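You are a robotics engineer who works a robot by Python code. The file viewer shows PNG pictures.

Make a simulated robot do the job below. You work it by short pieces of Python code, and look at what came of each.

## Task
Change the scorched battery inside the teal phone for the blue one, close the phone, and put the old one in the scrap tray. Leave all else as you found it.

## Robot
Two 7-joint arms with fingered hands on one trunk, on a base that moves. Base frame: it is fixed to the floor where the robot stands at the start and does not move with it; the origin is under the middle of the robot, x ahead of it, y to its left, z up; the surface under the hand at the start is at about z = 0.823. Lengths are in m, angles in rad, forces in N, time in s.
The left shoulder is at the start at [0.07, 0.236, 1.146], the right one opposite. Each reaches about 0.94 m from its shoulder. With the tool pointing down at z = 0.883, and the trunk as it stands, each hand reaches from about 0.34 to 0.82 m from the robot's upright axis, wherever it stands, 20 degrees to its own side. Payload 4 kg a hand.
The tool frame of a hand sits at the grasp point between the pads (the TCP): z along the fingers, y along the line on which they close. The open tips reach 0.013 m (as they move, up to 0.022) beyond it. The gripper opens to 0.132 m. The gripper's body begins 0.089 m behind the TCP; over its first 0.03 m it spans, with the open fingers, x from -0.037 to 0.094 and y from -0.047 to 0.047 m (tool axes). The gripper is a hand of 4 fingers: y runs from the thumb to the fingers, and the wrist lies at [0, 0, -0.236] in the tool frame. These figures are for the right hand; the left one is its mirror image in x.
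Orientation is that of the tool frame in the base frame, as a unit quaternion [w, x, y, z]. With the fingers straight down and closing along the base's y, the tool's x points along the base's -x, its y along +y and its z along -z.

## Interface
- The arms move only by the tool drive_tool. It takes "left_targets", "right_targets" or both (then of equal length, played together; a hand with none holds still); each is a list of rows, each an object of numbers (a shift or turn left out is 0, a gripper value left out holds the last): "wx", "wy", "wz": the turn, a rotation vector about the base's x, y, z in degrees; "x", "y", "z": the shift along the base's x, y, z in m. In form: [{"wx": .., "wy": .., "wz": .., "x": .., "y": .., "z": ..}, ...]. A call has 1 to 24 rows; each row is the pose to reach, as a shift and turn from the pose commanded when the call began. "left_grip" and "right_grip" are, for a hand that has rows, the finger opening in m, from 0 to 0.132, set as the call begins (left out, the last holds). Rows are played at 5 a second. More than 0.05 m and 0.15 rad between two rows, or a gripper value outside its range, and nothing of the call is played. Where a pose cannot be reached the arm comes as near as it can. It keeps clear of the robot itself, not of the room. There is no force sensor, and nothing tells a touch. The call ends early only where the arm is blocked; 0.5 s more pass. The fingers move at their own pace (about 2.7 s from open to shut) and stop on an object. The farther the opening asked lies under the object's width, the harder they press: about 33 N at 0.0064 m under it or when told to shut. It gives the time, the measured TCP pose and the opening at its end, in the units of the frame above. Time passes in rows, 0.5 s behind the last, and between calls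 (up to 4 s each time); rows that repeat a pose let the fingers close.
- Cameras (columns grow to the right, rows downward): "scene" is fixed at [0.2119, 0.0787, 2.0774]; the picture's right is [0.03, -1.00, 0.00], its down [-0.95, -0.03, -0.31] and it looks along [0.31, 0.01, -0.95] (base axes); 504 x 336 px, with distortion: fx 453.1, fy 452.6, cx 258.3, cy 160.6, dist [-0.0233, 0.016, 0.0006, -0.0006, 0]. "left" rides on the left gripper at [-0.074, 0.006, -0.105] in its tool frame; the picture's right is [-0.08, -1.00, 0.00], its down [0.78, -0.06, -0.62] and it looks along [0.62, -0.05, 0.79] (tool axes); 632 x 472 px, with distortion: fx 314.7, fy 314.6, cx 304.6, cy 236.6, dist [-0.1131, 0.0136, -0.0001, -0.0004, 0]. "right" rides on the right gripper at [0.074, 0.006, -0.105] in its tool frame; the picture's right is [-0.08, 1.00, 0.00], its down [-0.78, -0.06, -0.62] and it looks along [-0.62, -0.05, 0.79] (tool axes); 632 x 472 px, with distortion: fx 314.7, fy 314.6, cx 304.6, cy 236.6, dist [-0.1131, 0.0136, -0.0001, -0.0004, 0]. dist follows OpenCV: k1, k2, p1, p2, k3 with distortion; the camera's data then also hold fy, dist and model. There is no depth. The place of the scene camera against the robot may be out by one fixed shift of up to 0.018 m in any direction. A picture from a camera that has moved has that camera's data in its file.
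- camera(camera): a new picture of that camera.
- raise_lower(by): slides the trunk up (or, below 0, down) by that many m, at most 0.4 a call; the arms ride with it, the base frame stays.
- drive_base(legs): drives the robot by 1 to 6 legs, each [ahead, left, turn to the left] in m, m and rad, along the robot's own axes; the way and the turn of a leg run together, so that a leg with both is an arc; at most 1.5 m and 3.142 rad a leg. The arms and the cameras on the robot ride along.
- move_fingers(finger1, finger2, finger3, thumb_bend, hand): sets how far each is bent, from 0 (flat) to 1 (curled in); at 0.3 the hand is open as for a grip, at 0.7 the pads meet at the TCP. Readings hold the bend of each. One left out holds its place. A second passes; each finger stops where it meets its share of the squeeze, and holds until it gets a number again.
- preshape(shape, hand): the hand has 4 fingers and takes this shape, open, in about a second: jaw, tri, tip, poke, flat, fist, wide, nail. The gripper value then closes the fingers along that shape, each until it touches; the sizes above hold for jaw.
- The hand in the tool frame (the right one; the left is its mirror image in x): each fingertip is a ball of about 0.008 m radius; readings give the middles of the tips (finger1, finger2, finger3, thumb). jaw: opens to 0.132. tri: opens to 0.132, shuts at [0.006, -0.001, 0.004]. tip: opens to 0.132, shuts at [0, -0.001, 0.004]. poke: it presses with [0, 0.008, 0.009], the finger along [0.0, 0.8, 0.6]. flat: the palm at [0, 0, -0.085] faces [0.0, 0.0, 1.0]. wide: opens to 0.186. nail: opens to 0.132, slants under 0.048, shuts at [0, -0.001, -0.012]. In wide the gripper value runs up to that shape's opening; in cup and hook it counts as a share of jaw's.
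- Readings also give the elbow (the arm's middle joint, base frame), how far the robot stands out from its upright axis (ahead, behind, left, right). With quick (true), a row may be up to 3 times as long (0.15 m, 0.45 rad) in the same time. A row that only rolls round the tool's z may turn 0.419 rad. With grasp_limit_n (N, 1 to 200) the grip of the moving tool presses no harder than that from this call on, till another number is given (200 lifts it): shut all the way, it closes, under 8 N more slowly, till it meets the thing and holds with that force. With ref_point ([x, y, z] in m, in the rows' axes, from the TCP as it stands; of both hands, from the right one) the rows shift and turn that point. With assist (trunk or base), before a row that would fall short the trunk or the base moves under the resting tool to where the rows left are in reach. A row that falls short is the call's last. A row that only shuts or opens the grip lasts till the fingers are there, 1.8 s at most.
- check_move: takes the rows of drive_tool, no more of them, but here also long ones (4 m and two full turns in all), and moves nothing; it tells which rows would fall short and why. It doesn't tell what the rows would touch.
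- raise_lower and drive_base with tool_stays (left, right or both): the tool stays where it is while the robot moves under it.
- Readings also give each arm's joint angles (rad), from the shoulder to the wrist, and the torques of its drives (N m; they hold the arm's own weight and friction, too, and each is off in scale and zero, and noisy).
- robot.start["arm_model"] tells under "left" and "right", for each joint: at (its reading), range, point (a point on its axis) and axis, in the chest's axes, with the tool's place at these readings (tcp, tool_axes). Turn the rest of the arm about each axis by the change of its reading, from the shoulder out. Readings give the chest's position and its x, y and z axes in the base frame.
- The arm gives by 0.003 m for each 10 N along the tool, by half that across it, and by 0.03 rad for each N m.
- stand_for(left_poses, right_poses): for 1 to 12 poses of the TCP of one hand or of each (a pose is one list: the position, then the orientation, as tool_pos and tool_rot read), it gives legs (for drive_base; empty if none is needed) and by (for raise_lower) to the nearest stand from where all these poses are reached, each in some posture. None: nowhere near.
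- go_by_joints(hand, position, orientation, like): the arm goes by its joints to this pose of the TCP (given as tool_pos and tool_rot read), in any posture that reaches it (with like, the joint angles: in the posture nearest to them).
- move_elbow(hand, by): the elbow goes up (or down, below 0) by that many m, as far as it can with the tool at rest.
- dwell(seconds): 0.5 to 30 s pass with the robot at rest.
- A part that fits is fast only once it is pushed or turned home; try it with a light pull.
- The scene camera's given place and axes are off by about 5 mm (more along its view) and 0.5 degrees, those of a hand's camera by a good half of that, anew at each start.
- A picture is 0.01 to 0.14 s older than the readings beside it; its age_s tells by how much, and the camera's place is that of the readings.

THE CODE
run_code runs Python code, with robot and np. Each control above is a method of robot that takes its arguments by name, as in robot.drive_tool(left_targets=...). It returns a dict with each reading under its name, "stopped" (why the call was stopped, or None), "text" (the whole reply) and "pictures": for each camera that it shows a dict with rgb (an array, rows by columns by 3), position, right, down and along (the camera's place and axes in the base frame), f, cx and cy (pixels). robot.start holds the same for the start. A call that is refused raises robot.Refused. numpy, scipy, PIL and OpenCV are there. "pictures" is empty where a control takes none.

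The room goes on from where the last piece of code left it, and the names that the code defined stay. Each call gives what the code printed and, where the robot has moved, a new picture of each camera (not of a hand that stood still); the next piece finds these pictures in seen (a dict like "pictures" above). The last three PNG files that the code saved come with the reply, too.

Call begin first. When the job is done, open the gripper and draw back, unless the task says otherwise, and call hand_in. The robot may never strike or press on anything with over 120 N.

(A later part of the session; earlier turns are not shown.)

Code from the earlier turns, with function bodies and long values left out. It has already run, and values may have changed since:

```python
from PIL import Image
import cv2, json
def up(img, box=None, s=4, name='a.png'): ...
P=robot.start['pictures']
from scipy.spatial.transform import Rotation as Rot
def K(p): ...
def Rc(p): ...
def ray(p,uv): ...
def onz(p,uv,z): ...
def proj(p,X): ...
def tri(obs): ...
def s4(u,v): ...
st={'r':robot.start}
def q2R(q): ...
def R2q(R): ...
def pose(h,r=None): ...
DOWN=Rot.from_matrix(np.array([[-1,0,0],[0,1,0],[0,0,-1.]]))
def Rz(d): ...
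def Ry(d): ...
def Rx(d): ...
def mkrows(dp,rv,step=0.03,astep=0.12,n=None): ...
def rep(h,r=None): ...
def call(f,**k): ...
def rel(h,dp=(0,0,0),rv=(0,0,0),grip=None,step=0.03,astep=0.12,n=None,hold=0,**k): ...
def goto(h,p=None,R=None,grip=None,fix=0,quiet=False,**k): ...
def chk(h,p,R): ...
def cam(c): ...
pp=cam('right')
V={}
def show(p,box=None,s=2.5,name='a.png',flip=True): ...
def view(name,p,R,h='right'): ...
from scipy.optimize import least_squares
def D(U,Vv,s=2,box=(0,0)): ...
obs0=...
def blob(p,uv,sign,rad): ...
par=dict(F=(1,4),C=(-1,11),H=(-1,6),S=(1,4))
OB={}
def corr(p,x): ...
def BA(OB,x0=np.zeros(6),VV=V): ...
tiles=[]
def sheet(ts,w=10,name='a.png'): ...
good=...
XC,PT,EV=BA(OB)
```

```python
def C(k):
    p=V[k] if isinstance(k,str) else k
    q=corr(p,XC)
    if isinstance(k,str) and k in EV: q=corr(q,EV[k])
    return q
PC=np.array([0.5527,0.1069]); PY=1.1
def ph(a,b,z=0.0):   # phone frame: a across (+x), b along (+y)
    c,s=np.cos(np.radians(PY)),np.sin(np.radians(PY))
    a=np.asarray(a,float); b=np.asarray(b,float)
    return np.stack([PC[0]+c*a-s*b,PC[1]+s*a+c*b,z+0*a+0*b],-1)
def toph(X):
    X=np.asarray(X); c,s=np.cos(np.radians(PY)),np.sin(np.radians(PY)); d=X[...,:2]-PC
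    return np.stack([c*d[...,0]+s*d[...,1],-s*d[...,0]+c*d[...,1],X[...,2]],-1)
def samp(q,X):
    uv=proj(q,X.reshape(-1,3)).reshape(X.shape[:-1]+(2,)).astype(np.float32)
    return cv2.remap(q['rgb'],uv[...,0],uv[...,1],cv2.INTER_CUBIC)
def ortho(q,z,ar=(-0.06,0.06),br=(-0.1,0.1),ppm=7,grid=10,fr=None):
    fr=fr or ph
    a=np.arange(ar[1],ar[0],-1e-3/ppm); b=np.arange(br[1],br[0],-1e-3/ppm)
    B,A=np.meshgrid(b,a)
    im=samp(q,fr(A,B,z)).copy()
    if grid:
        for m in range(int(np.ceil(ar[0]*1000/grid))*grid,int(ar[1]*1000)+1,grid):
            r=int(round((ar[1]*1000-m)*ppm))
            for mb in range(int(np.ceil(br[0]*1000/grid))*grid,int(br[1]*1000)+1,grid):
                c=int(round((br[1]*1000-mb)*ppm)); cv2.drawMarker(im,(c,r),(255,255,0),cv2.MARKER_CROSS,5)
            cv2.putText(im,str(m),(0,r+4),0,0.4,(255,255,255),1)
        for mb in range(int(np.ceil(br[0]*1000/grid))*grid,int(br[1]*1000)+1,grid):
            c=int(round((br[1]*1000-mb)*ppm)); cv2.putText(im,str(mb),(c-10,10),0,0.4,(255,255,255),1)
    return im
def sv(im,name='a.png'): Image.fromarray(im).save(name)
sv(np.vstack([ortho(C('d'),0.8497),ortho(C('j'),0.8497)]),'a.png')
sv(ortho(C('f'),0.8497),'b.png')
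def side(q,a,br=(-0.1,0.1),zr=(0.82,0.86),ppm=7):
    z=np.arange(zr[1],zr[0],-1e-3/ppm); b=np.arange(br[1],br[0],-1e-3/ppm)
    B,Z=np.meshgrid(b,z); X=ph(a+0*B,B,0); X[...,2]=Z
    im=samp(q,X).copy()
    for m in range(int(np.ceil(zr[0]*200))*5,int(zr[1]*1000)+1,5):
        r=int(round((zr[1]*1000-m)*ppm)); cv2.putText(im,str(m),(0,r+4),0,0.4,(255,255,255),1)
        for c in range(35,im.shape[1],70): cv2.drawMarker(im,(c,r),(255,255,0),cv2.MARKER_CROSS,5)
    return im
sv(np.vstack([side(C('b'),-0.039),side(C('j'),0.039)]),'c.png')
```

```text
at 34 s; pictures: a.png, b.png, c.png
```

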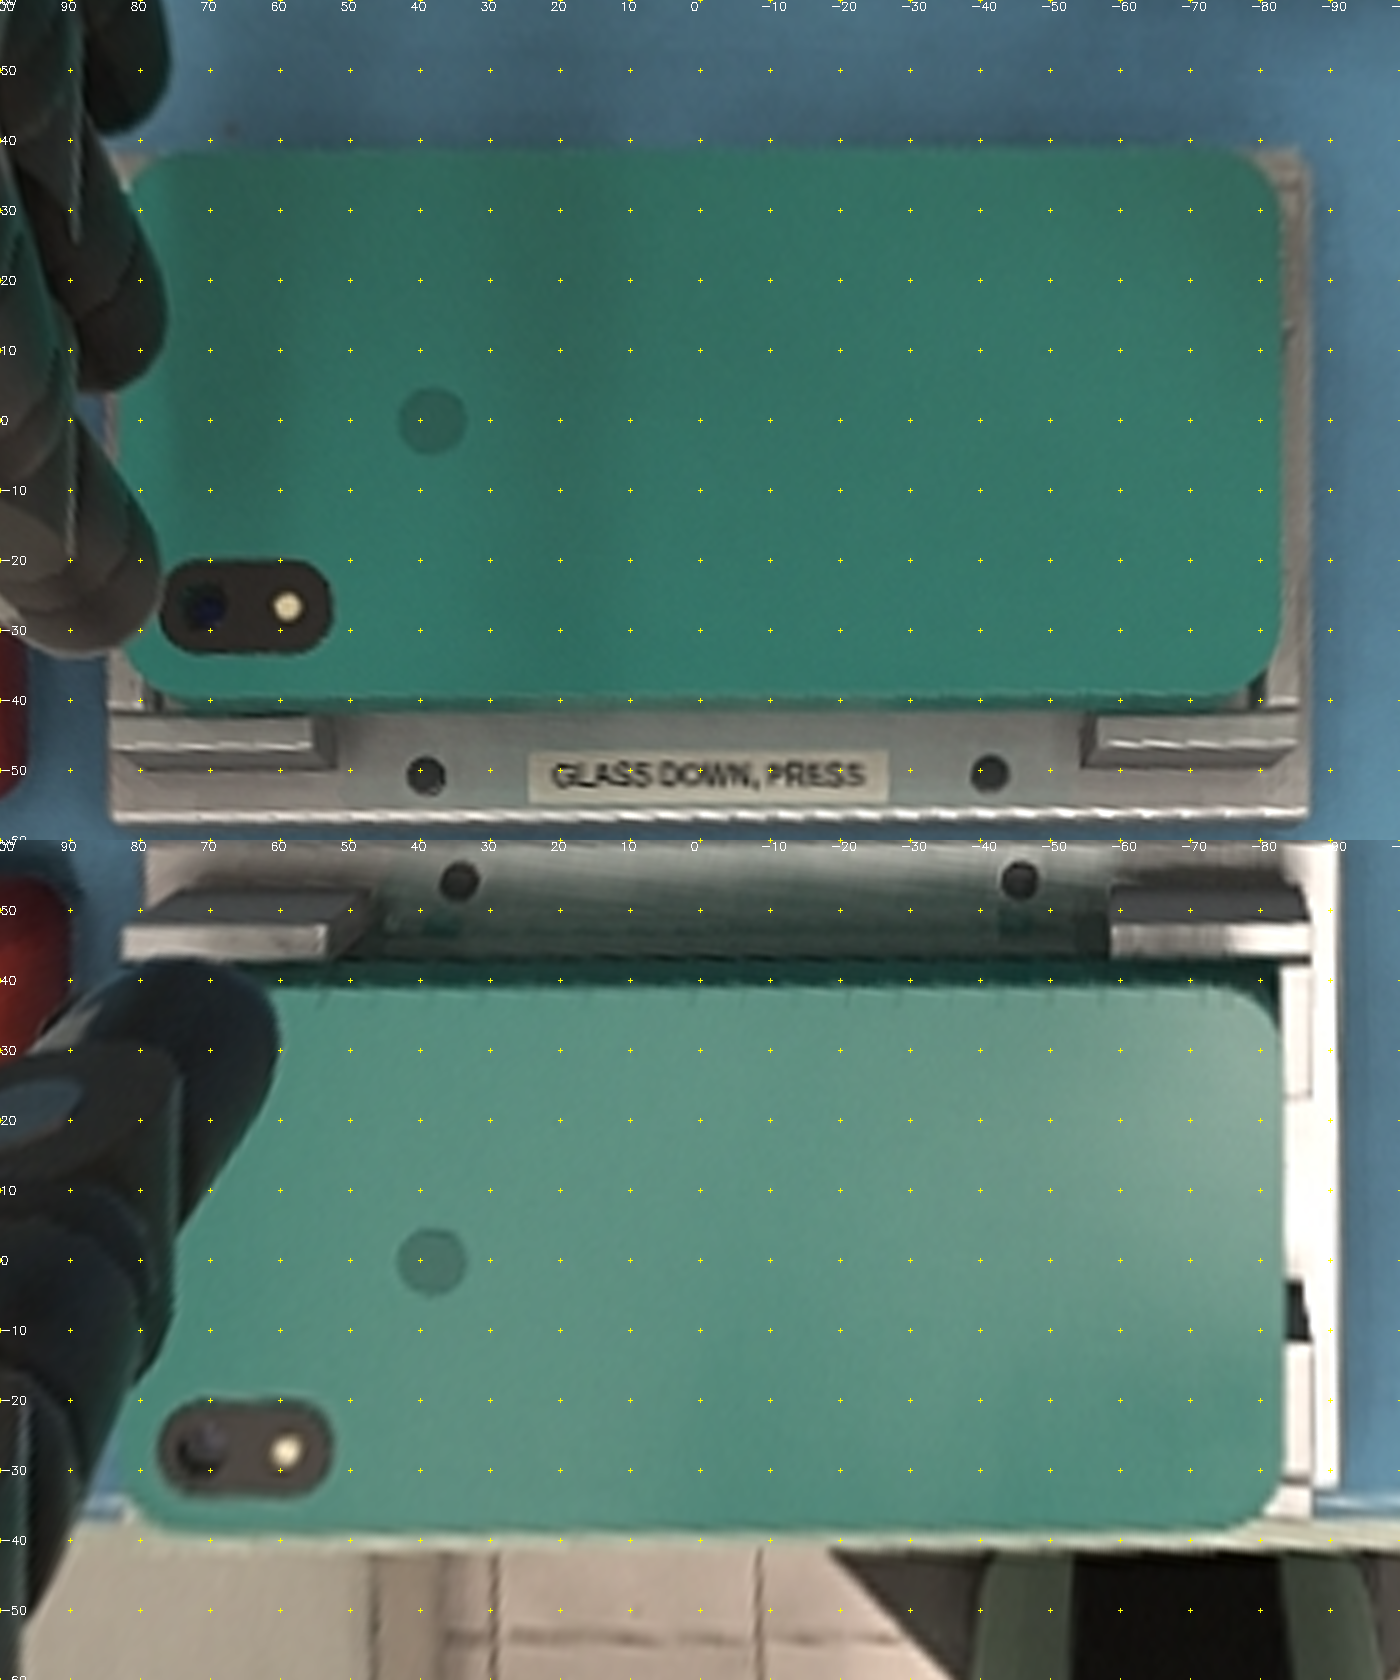

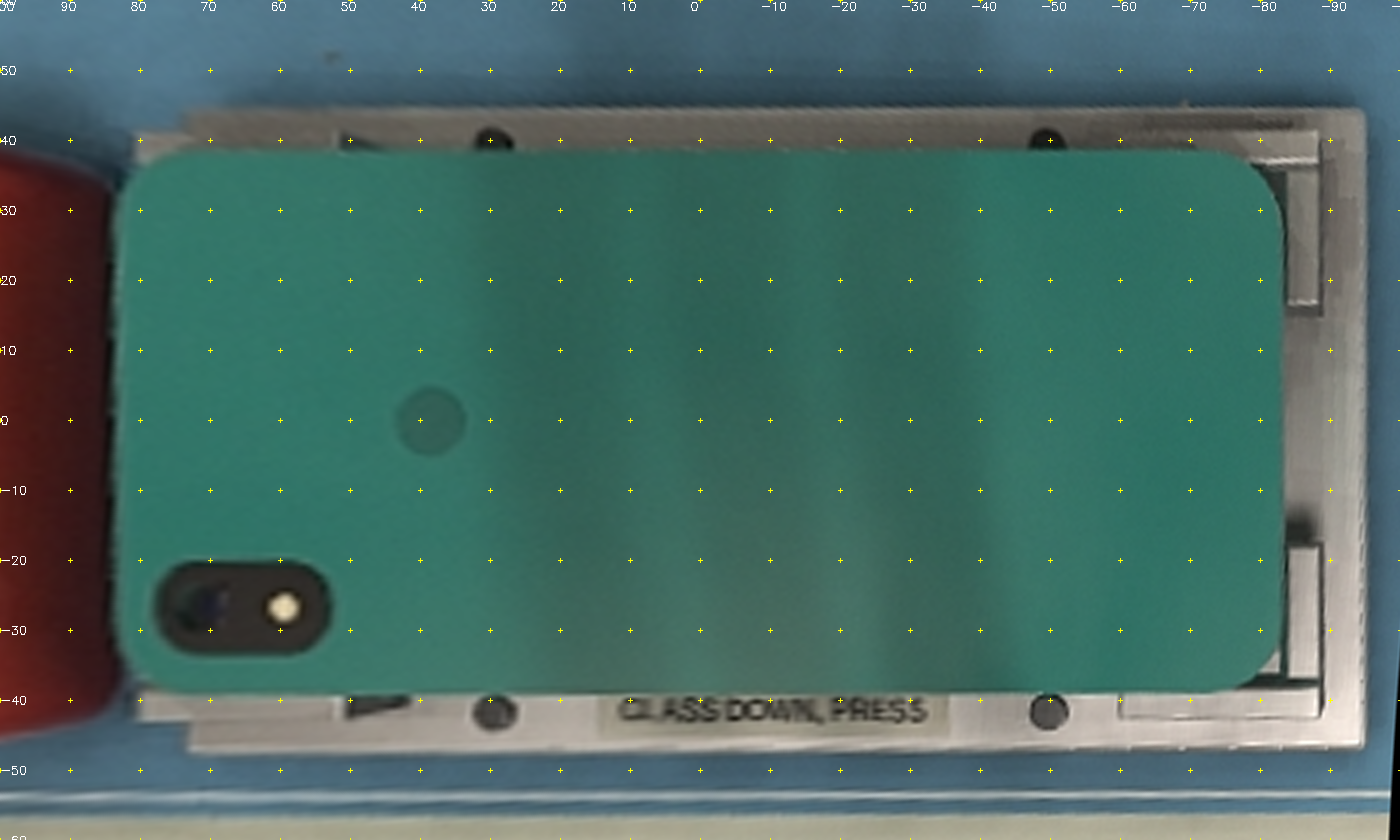

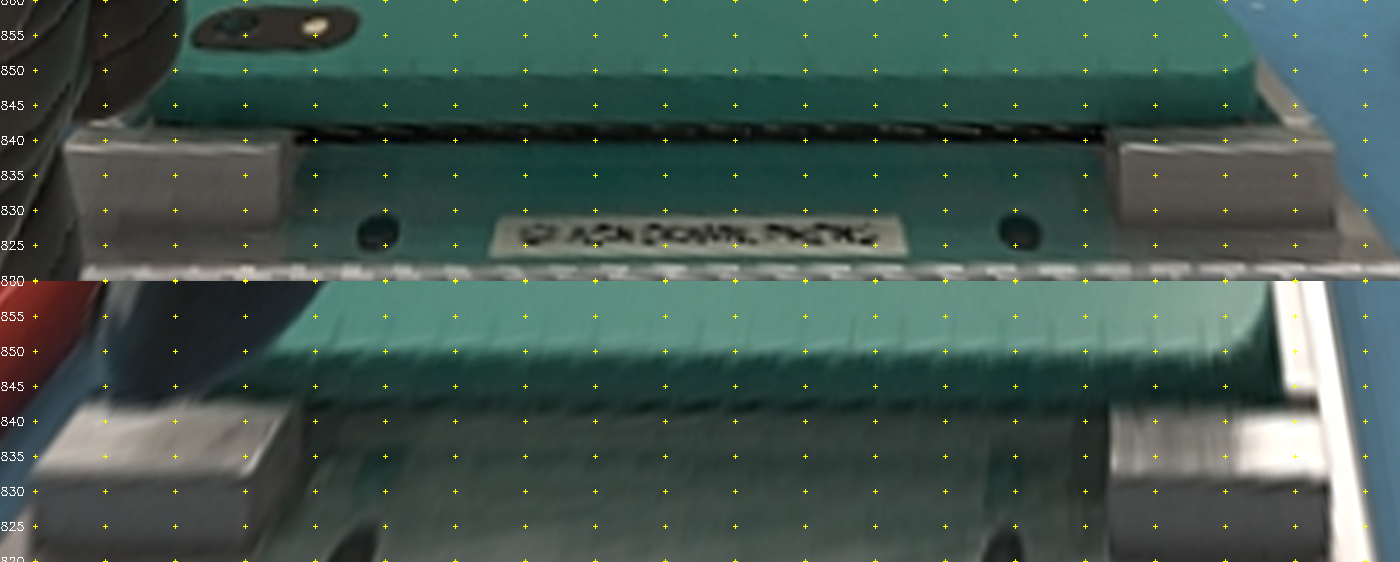

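```python
G90=Rz(90+PY)*DOWN
r=goto('right',(0.5527,0.1069,0.92),G90,step=0.02,astep=0.08)
def grip(h,g,n=8,**k):
    r=rel(h,grip=g,n=n,**k); print('grip',g,'gap',r[h+'_finger_gap'],'tips',r[h+'_fingertips'],r[h+'_bend']); return r
ims=[]
for g in (0.10,0.088,0.077,0.06,0.05):
    grip('right',g,n=4)
ims.append(cam('right'))
call('preshape',shape='nail',hand='right')
for g in (0.07,0.06,0.05,0.04,0.03,0.02,0.012,0.006,0.0):
    grip('right',g,n=5)
    if g in (0.06,0.05,0.02,0.006,0.0): ims.append(cam('right'))
sheet([cv2.resize(i['rgb'][::-1,::-1][100:400,170:500],None,fx=1.6,fy=1.6,interpolation=cv2.INTER_CUBIC) for i in ims],3)
rep('right')
```

```text
right pos [0.5518 0.1053 0.918 ] rv(deg, from DOWN) [-0.38 -0.13 90.65] gap 0.1317 stopped None
grip 0.1 gap 0.0983 tips [[0.0235, 0.0575, 0.0049], [-0.0007, 0.0583, 0.0046], [-0.0229, 0.0578, 0.006], [-0.0009, -0.0592, 0.0043]] [0.4, 0.4, 0.4, 0.4]
grip 0.088 gap 0.0877 tips [[0.023, 0.0523, 0.0051], [0.0002, 0.0522, 0.0054], [-0.0232, 0.0516, 0.0049], [0.0001, -0.0543, 0.0039]] [0.44, 0.44, 0.44, 0.44]
grip 0.077 gap 0.0767 tips [[0.023, 0.0465, 0.0051], [-0.0005, 0.0459, 0.005], [-0.0226, 0.0463, 0.0052], [0.0004, -0.0469, 0.0041]] [0.47, 0.47, 0.47, 0.47]
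grip 0.06 gap 0.0588 tips [[0.023, 0.0384, 0.0051], [-0.0003, 0.0374, 0.0054], [-0.0231, 0.0383, 0.0049], [0.0006, -0.039, 0.0041]] [0.52, 0.52, 0.52, 0.52]
grip 0.05 gap 0.0503 tips [[0.0225, 0.0333, 0.0054], [0.0001, 0.0329, 0.0044], [-0.0229, 0.0331, 0.0046], [-0.0005, -0.0341, 0.0022]] [0.55, 0.55, 0.55, 0.55]
grip 0.07 gap 0.0701 tips [[0.0231, 0.1012, -0.0104], [0.0005, 0.0431, 0.0032], [-0.0235, 0.1004, -0.01], [0.0005, -0.044, 0.0022]] [0.02, 0.49, 0.02, 0.47]
grip 0.06 gap 0.0603 tips [[0.0228, 0.1014, -0.0123], [0.0001, 0.0378, -0.0021], [-0.023, 0.1021, -0.0117], [-0.0001, -0.0401, -0.0043]] [0.01, 0.53, 0.01, 0.42]
grip 0.05 gap 0.0504 tips [[0.0228, 0.1014, -0.0123], [0.0002, 0.0327, -0.0084], [-0.023, 0.1021, -0.0117], [-0.0004, -0.0336, -0.0114]] [0.01, 0.58, 0.01, 0.42]
grip 0.04 gap 0.0394 tips [[0.0233, 0.1006, -0.0116], [-0.0005, 0.0278, -0.0113], [-0.0233, 0.1008, -0.0109], [-0.0001, -0.03, -0.0129]] [0.02, 0.62, 0.02, 0.43]
grip 0.03 gap 0.0292 tips [[0.0232, 0.103, -0.0123], [-0.0004, 0.0236, -0.0112], [-0.0227, 0.099, -0.0098], [-0.0003, -0.0252, -0.0125]] [0.01, 0.66, 0.04, 0.5]
grip 0.02 gap 0.0191 tips [[0.0229, 0.1026, -0.0133], [-0.0004, 0.0176, -0.0108], [-0.0238, 0.1001, -0.0098], [0.0008, -0.0194, -0.0128]] [0.01, 0.7, 0.03, 0.53]
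grip 0.012 gap 0.0116 tips [[0.0233, 0.1, -0.0094], [0.0002, 0.0136, -0.0107], [-0.0224, 0.1023, -0.0123], [0.0001, -0.0152, -0.013]] [0.03, 0.72, 0.01, 0.56]
grip 0.006 gap 0.0054 tips [[0.0233, 0.1018, -0.0121], [0.0001, 0.0105, -0.011], [-0.0224, 0.1023, -0.0123], [0.0004, -0.0119, -0.013]] [0.02, 0.73, 0.02, 0.89]
grip 0.0 gap 0.0002 tips [[0.0228, 0.0871, 0.0009], [-0.0001, 0.0037, -0.012], [-0.0232, 0.0837, 0.0014], [0.0003, -0.0064, -0.0136]] [0.17, 0.77, 0.2, 0.89]
right pos [0.5516 0.1052 0.9181] rv(deg, from DOWN) [-0.38 -0.13 90.81] gap 0.0002 stopped None
at 62 s; pictures: scene, right, a.png
```

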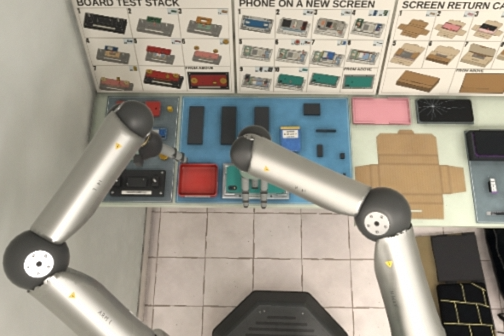

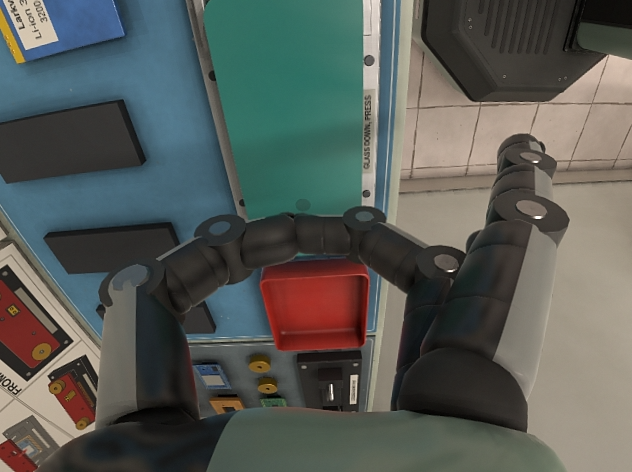

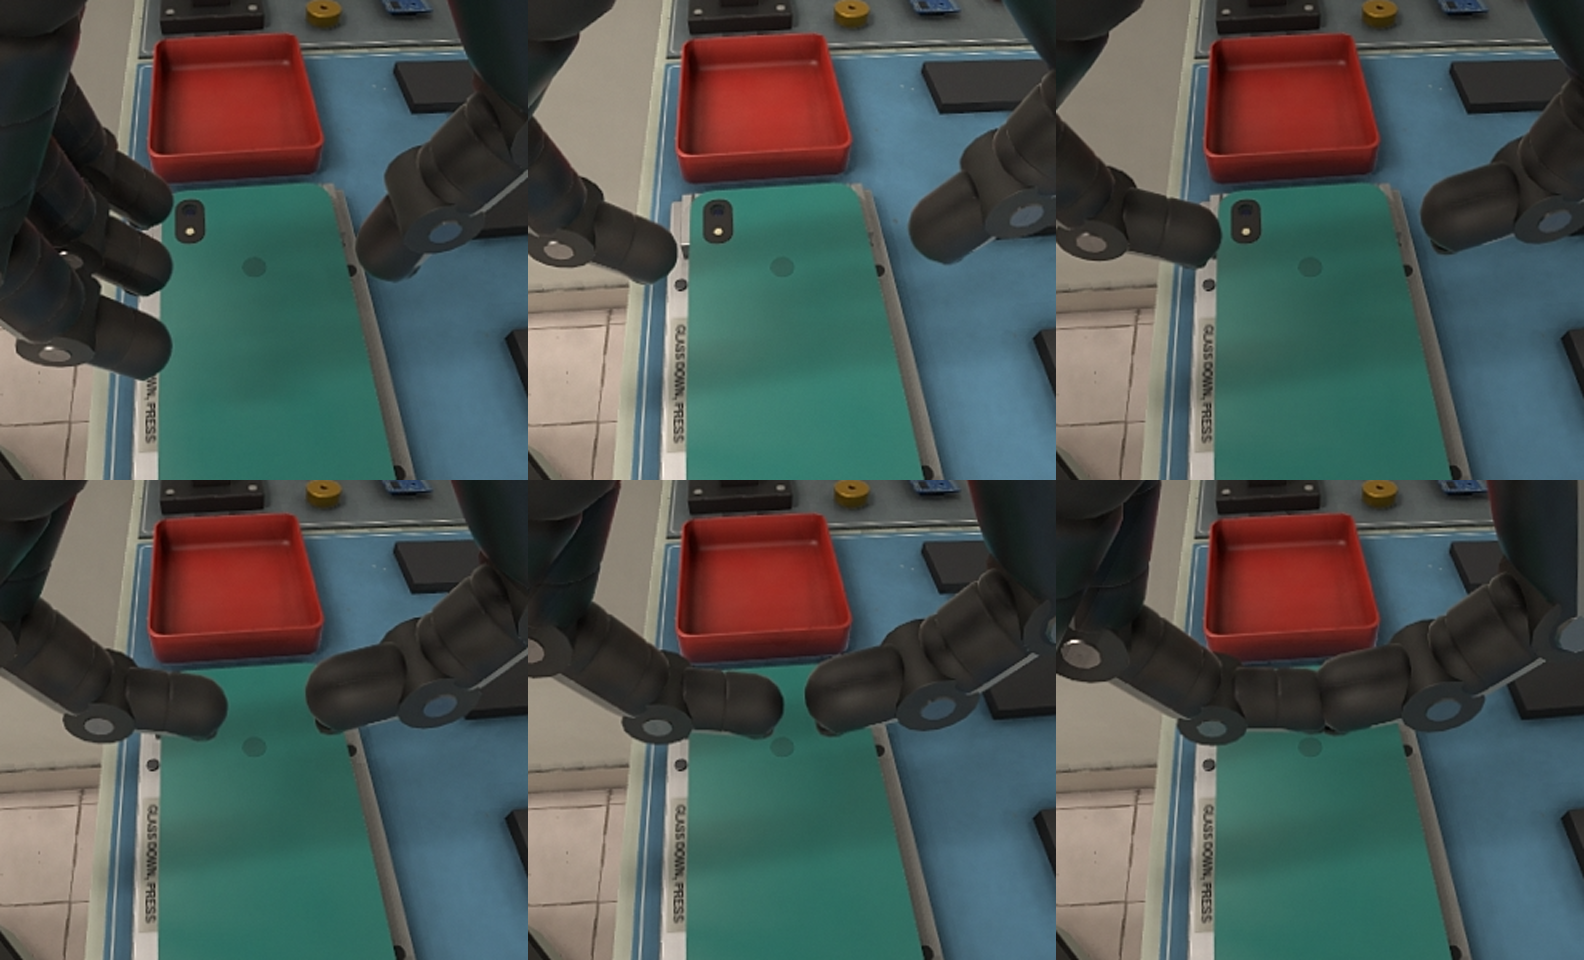

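```python
call('preshape',shape='jaw',hand='right')
grip('right',0.092,n=6)
def fine(h,p,R,tol=0.0003,atol=0.0025,it=3,**k):
    p=np.array(p,float)
    r=goto(h,p,R,quiet=True,hold=2,**k)
    for i in range(it):
        if r['stopped']: break
        p0,R0=pose(h)
        if np.abs(p-p0).max()<tol and (R*R0.inv()).magnitude()<atol: break
        r=rel(h,p-p0,(R*R0.inv()).as_rotvec(),n=1,hold=2)
    p0,R0=pose(h)
    print(h,'at',p0,'err mm',np.round((p0-p)*1000,1),'deg',np.round((R0*R.inv()).as_rotvec(degrees=True),2),'gap',r[h+'_finger_gap'])
    return r
fine('right',ph(0,0,0.875),G90,step=0.015)
V['pre']=cam('right')
fine('right',ph(0,0,0.8505),G90,step=0.008)
V['pre2']=cam('right')
show(V['pre2'],None,2.5)
print(st['r']['right_joint torques'])
```

```text
grip 0.092 gap 0.0925 tips [[0.023, 0.0542, 0.0053], [-0.0001, 0.0526, 0.0056], [-0.0226, 0.0532, 0.006], [-0.0003, -0.0544, 0.0042]] [0.42, 0.42, 0.42, 0.42]
right at [0.5523 0.1069 0.875 ] err mm [-0.4  0.   0. ] deg [-0.41  0.08  0.2 ] gap 0.0925
right at [0.5534 0.1058 0.8515] err mm [ 0.7 -1.1  1. ] deg [-0.16 -0.16  0.2 ] gap 0.0925
[22.22, 2.67, 7.25, -5.13, 0.1, -0.05, -0.03]
at 73 s; pictures: scene, right, a.png
```

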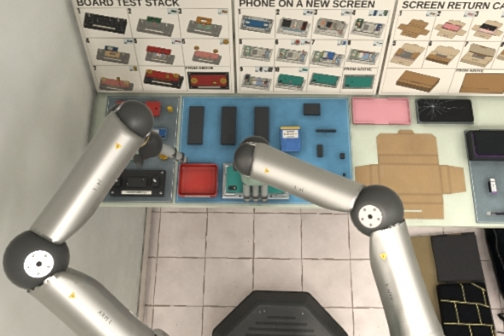

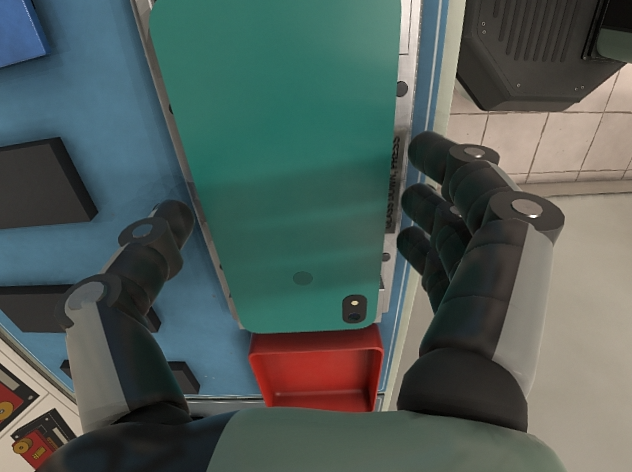

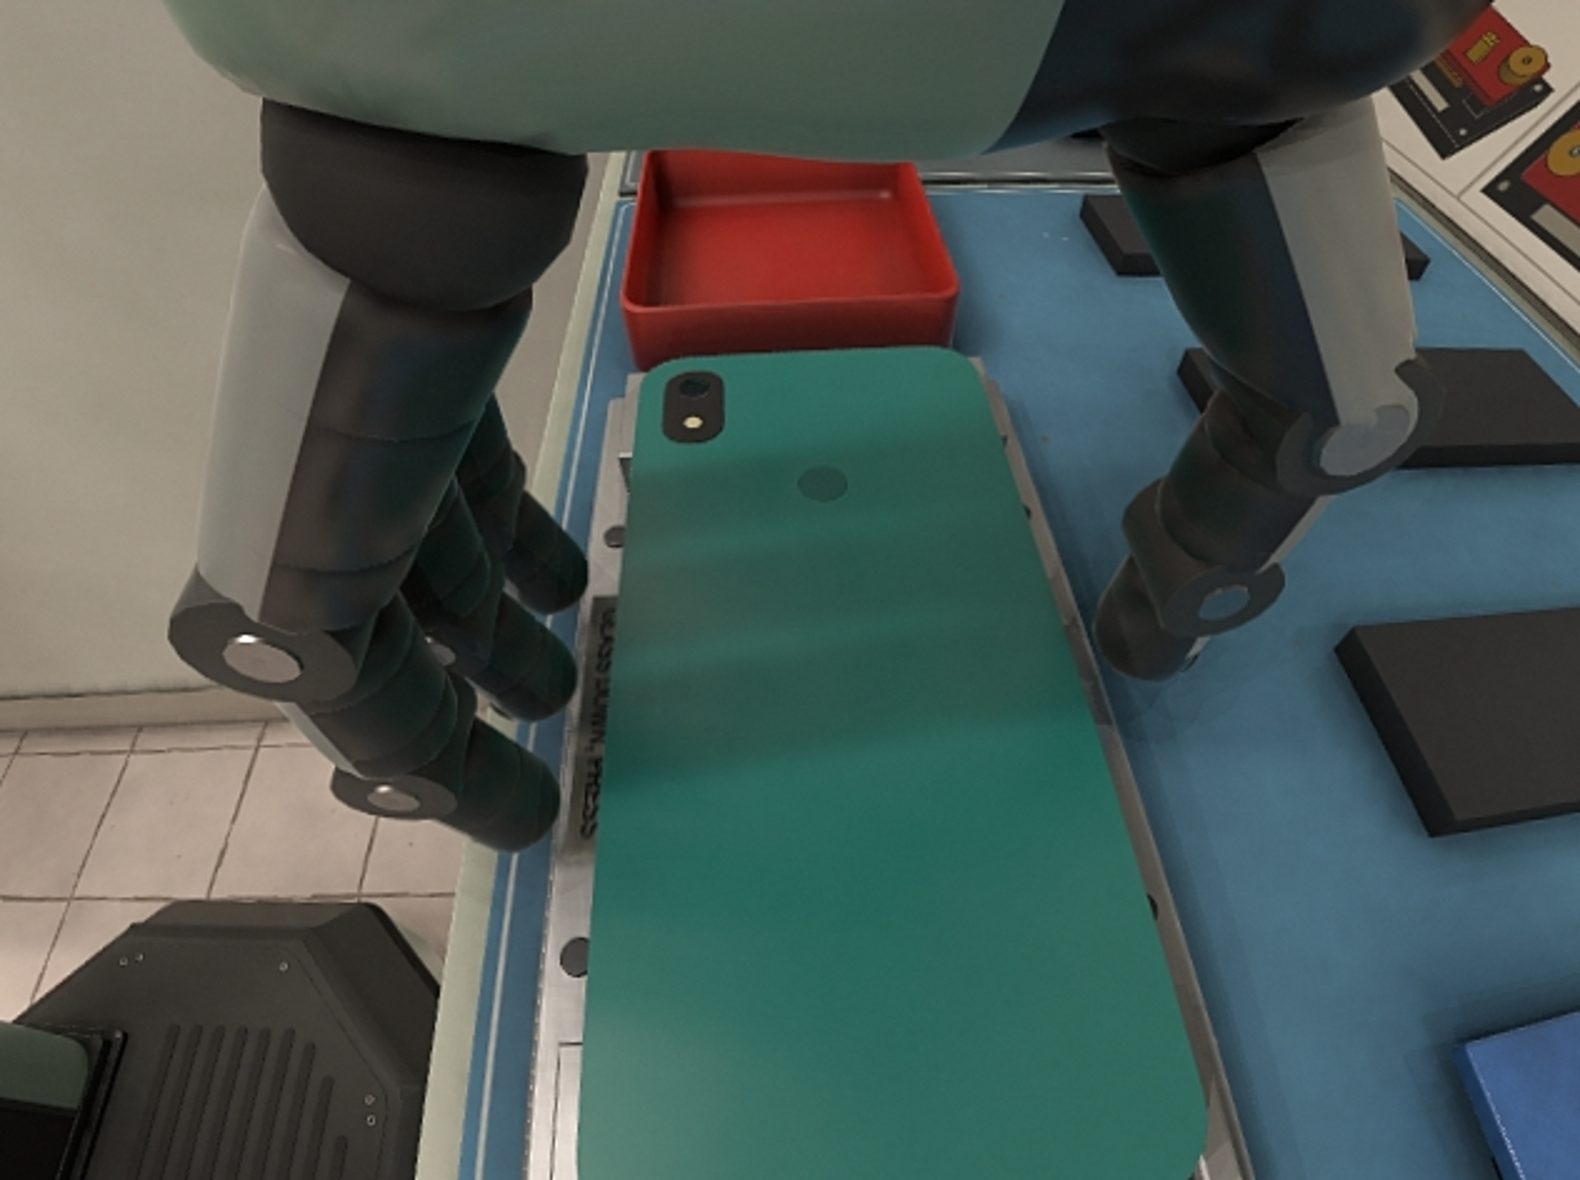

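```python
def s(h='right'):
    r=st['r']; p,R=pose(h)
    print('t',r['time'],'ph mm',np.round(toph(p)*1000,1),'rot',np.round((R*G90.inv()).as_rotvec(degrees=True),2),'gap',r[h+'_finger_gap'],'tq',r[h+'_joint torques'])
s()
rel('right',(-0.0005,0.0005,-0.0015),n=1,hold=2); s()
call('dwell',seconds=1); s()
r=grip('right',0.066,n=8,grasp_limit_n=20); s()
V['g1']=cam('right'); show(V['g1'],None,2.5)
```

```text
t 73.0 ph mm [  0.7  -1.1 851.5] rot [-0.16 -0.16  0.2 ] gap 0.0925 tq [22.22, 2.67, 7.25, -5.13, 0.1, -0.05, -0.03]
t 73.7 ph mm [ -1.8  -1.5 849.3] rot [-0.24  0.08  0.28] gap 0.0925 tq [21.97, 3.05, 7.64, -5.08, 0.15, -0.11, 0.06]
t 74.7 ph mm [ -1.7  -1.6 849.4] rot [-0.16 -0.16  0.36] gap 0.0925 tq [21.27, 2.26, 7.94, -4.65, 0.24, -0.16, -0.01]
grip 0.066 gap 0.0723 tips [[0.0222, 0.043, 0.0052], [0.0001, 0.0437, 0.0054], [-0.0227, 0.0432, 0.0055], [0.0003, -0.0463, 0.0035]] [0.49, 0.49, 0.49, 0.48]
t 77.3 ph mm [ -1.8  -1.9 849. ] rot [-0.16 -0.    0.36] gap 0.0723 tq [23.68, 4.47, 7.87, -6.75, 0.3, -0.89, -0.03]
at 77 s; pictures: scene, right, a.png
```

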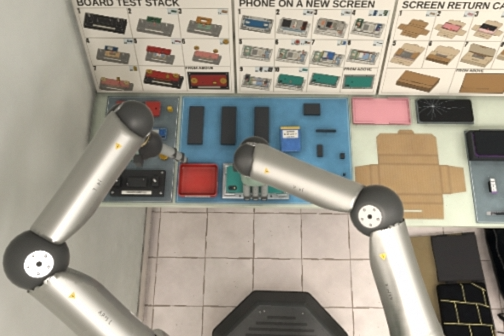

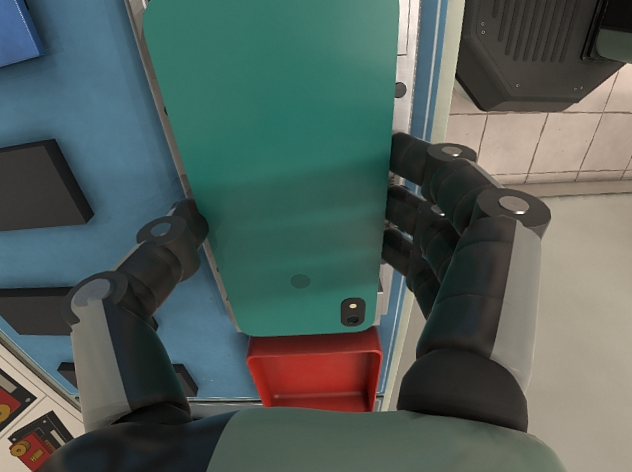

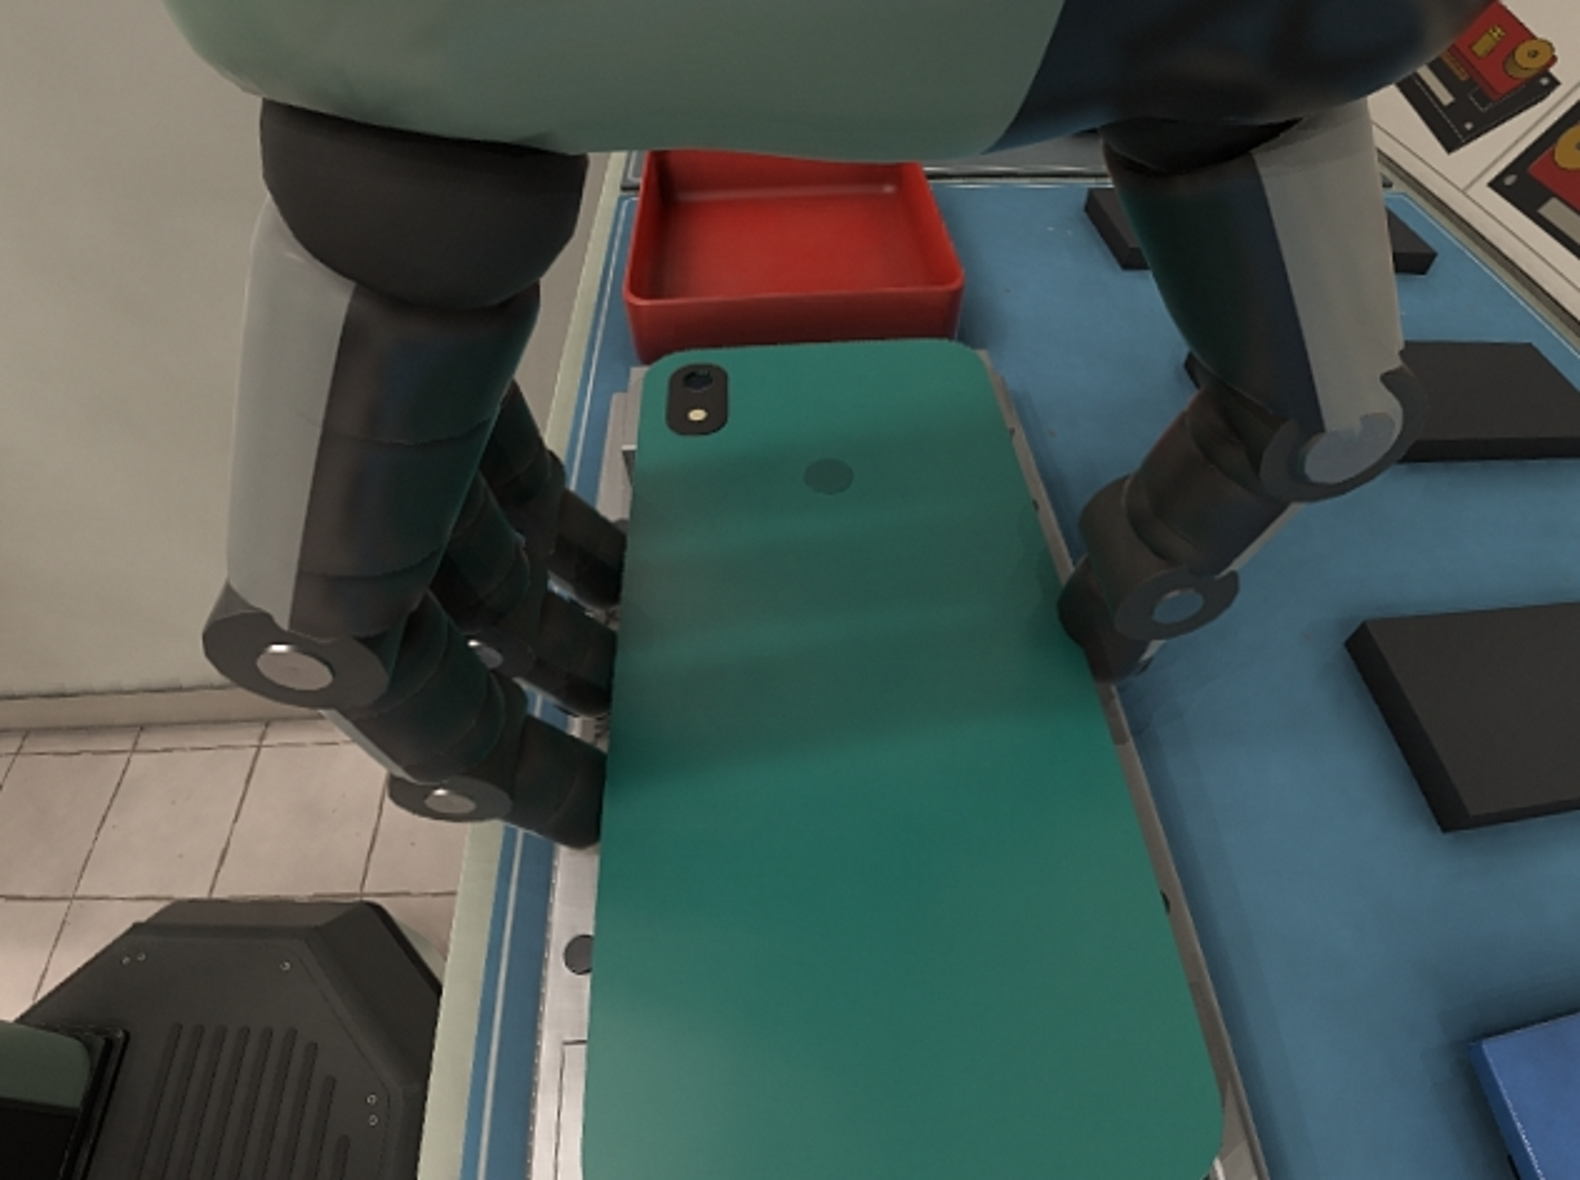

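```python
rel('right',(0.001,0,0.002),n=2,hold=1); s()
for i in range(3):
    rel('right',(0,0,0.002),n=2,hold=1); s()
print(st['r']['right_fingertips'])
V['g2']=cam('right'); show(V['g2'],None,2.5)
```

```text
t 78.0 ph mm [  0.5  -0.8 851.4] rot [-0.08 -0.08  0.03] gap 0.0719 tq [23.52, 4.0, 7.93, -6.89, 0.73, -0.99, -0.07]
t 78.9 ph mm [  0.2  -0.9 854.6] rot [ 0.08 -0.08  0.03] gap 0.0718 tq [22.18, 3.25, 7.76, -6.16, 0.08, -0.14, -0.02]
t 79.6 ph mm [  0.7  -0.7 857.1] rot [-0.08 -0.08  0.2 ] gap 0.0718 tq [21.85, 2.5, 7.52, -4.82, 0.07, -0.1, -0.03]
t 80.4 ph mm [ -0.3  -0.2 858.9] rot [-0.24 -0.08  0.2 ] gap 0.0718 tq [21.18, 3.25, 7.53, -5.53, 0.2, -0.12, -0.03]
[[0.0222, 0.043, 0.0052], [0.0001, 0.0437, 0.0054], [-0.0224, 0.0424, 0.0052], [0.0003, -0.0463, 0.0035]]
at 80 s; pictures: scene, right, a.png
```

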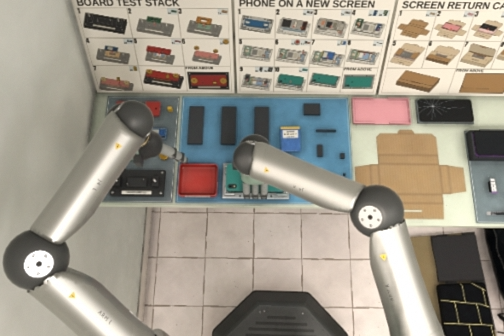

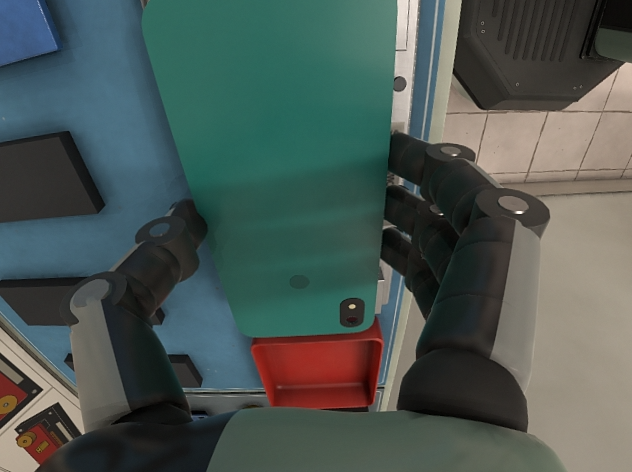

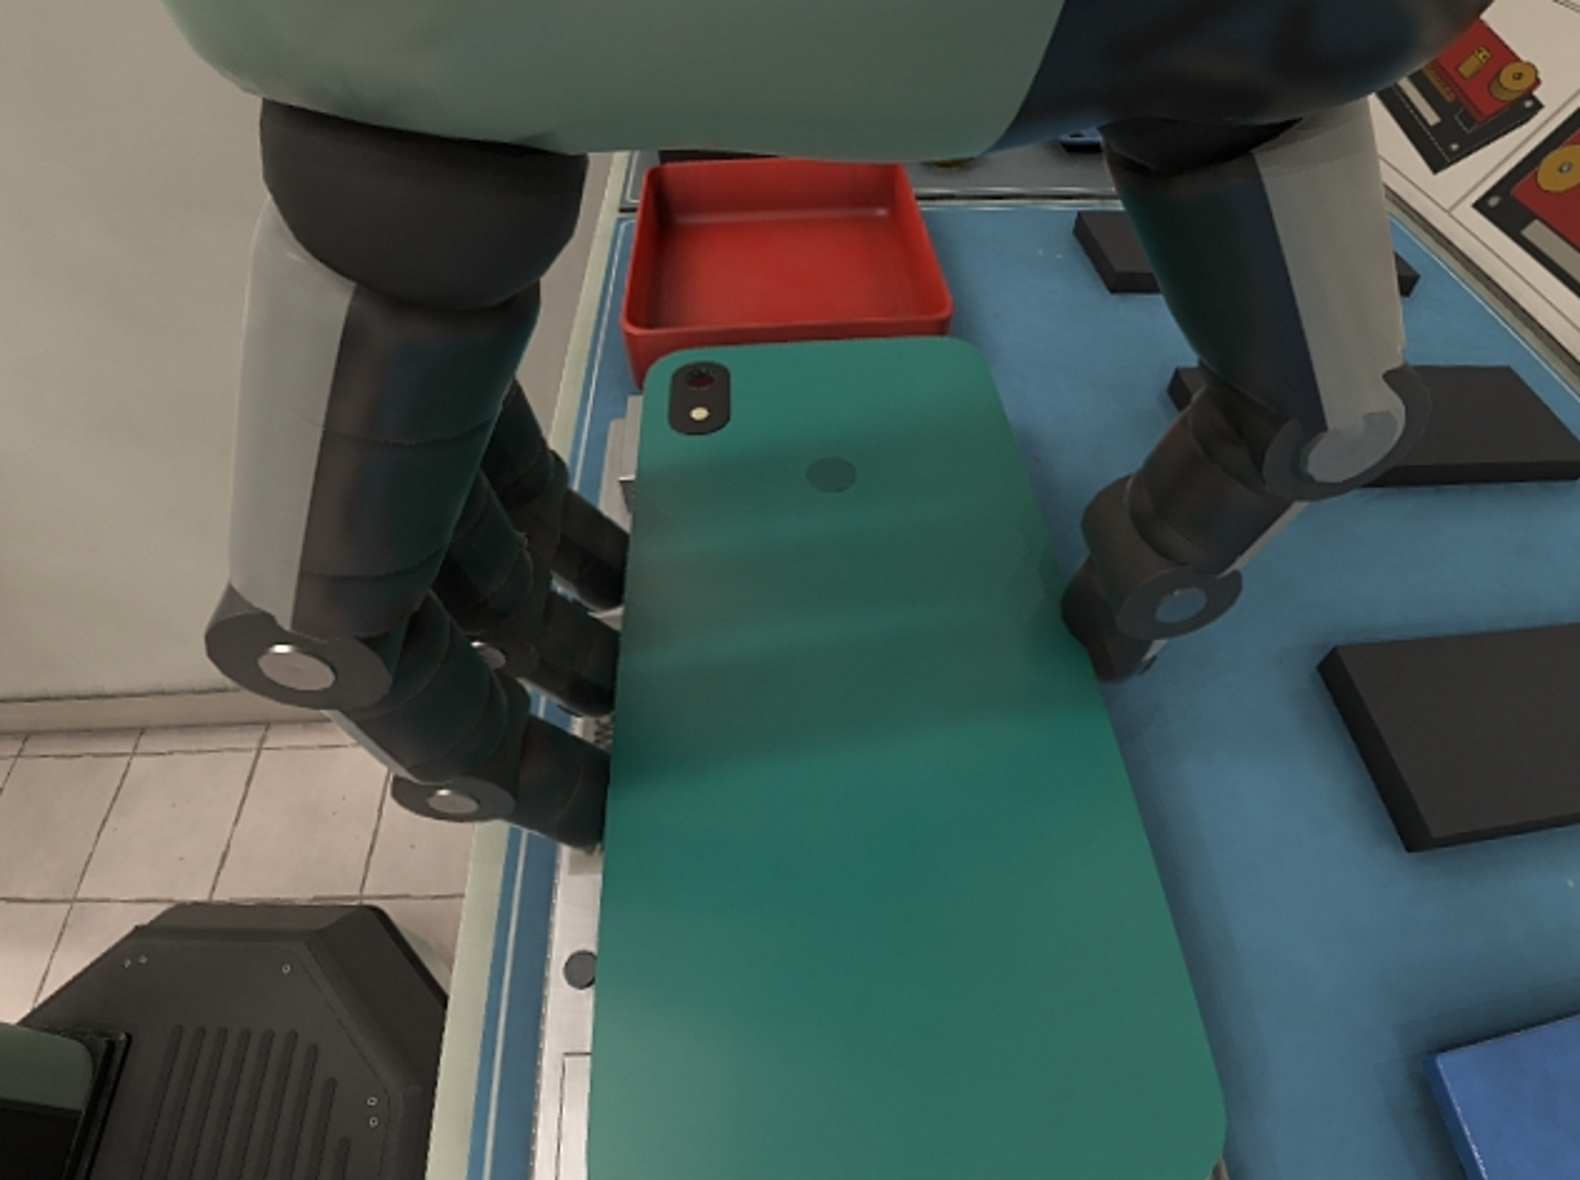

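```python
rel('right',(0,0,0.04),n=8,hold=1); s()
V['g3']=cam('right'); L=cam('left'); show(L,(0,230,330,450),4,'a.png')
```

```text
t 82.4 ph mm [ -0.9   0.2 899.1] rot [-0.16 -0.16  0.2 ] gap 0.0718 tq [22.07, 3.57, 7.14, -5.86, 0.12, -0.12, 0.0]
at 82 s; pictures: scene, right, a.png
```

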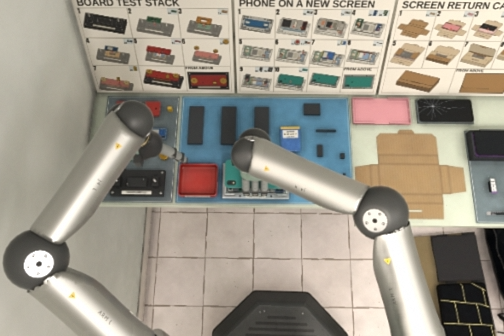

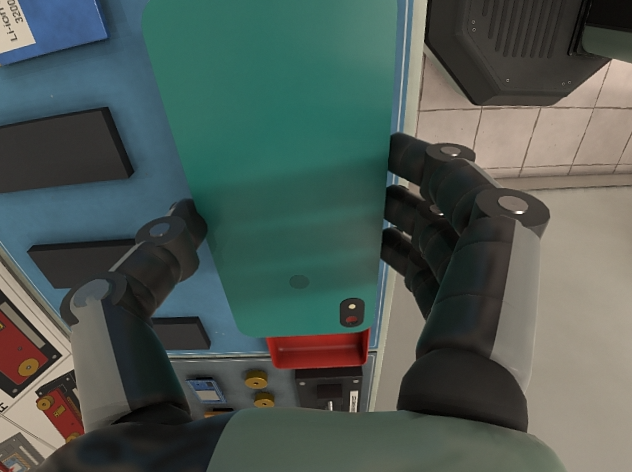

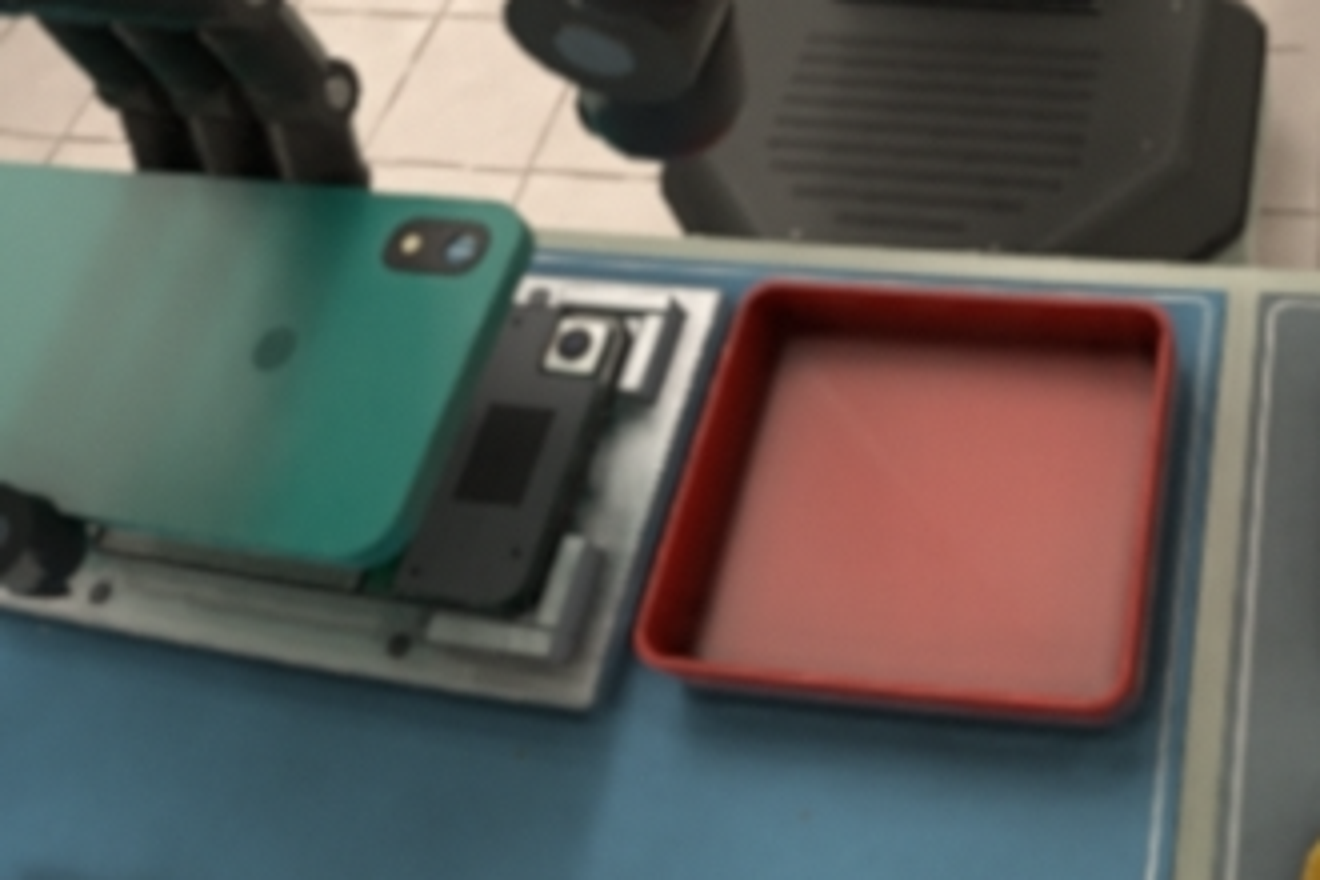

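```python
def T(*o):
    X,e=tri([(C(k),D(U,Vv,*(a))) for k,U,Vv,*a in o]); print(np.round(X,4),'ph',np.round(toph(X)*1000,1),[x.tolist() for x in e]); return X
# foam2 top corners
T(('e',682,313),('f',906,401),('g',860,309),('h',1049,566))
T(('e',614,280),('f',874,333),('g',836,255),('h',1086,497))
T(('e',807,213),('f',1159,384),('k',1262,379))
# foam3
T(('e',863,406),('f',1008,626),('g',944,477),('h',946,792))
T(('e',779,365),('g',904,392),('h',1005,686))
wf=lambda a,b,z: np.stack([a,b,z+0*a],-1)
sv(np.vstack([ortho(C(k),0.833,ar=(0.62,0.80),br=(-0.15,0.33),ppm=3,fr=wf) for k in ('pp','e')]))
```

```text
[0.6578 0.1673 0.8352] ph [106.3  58.4 835.2] [[0.4, -1.3], [-1.2, -1.4], [-0.1, 1.5], [-0.4, 0.8]]
[0.6599 0.2127 0.8326] ph [109.2 103.7 832.6] [[0.3, -0.8], [-1.1, -0.4], [-0.4, 0.2], [0.1, 1.2]]
[0.7728 0.1702 0.8401] ph [221.3  59.  840.1] [[0.9, 1.0], [0.2, 2.7], [1.9, -4.5]]
[0.6615 0.0729 0.8324] ph [108.1 -36.  832.4] [[0.0, -2.2], [-3.0, -1.9], [1.6, 1.9], [-1.8, 1.0]]
[0.6621 0.1151 0.8317] ph [109.6   6.  831.7] [[-0.0, -0.3], [-0.5, -0.2], [-0.0, 0.8]]
at 82 s; pictures: a.png
```

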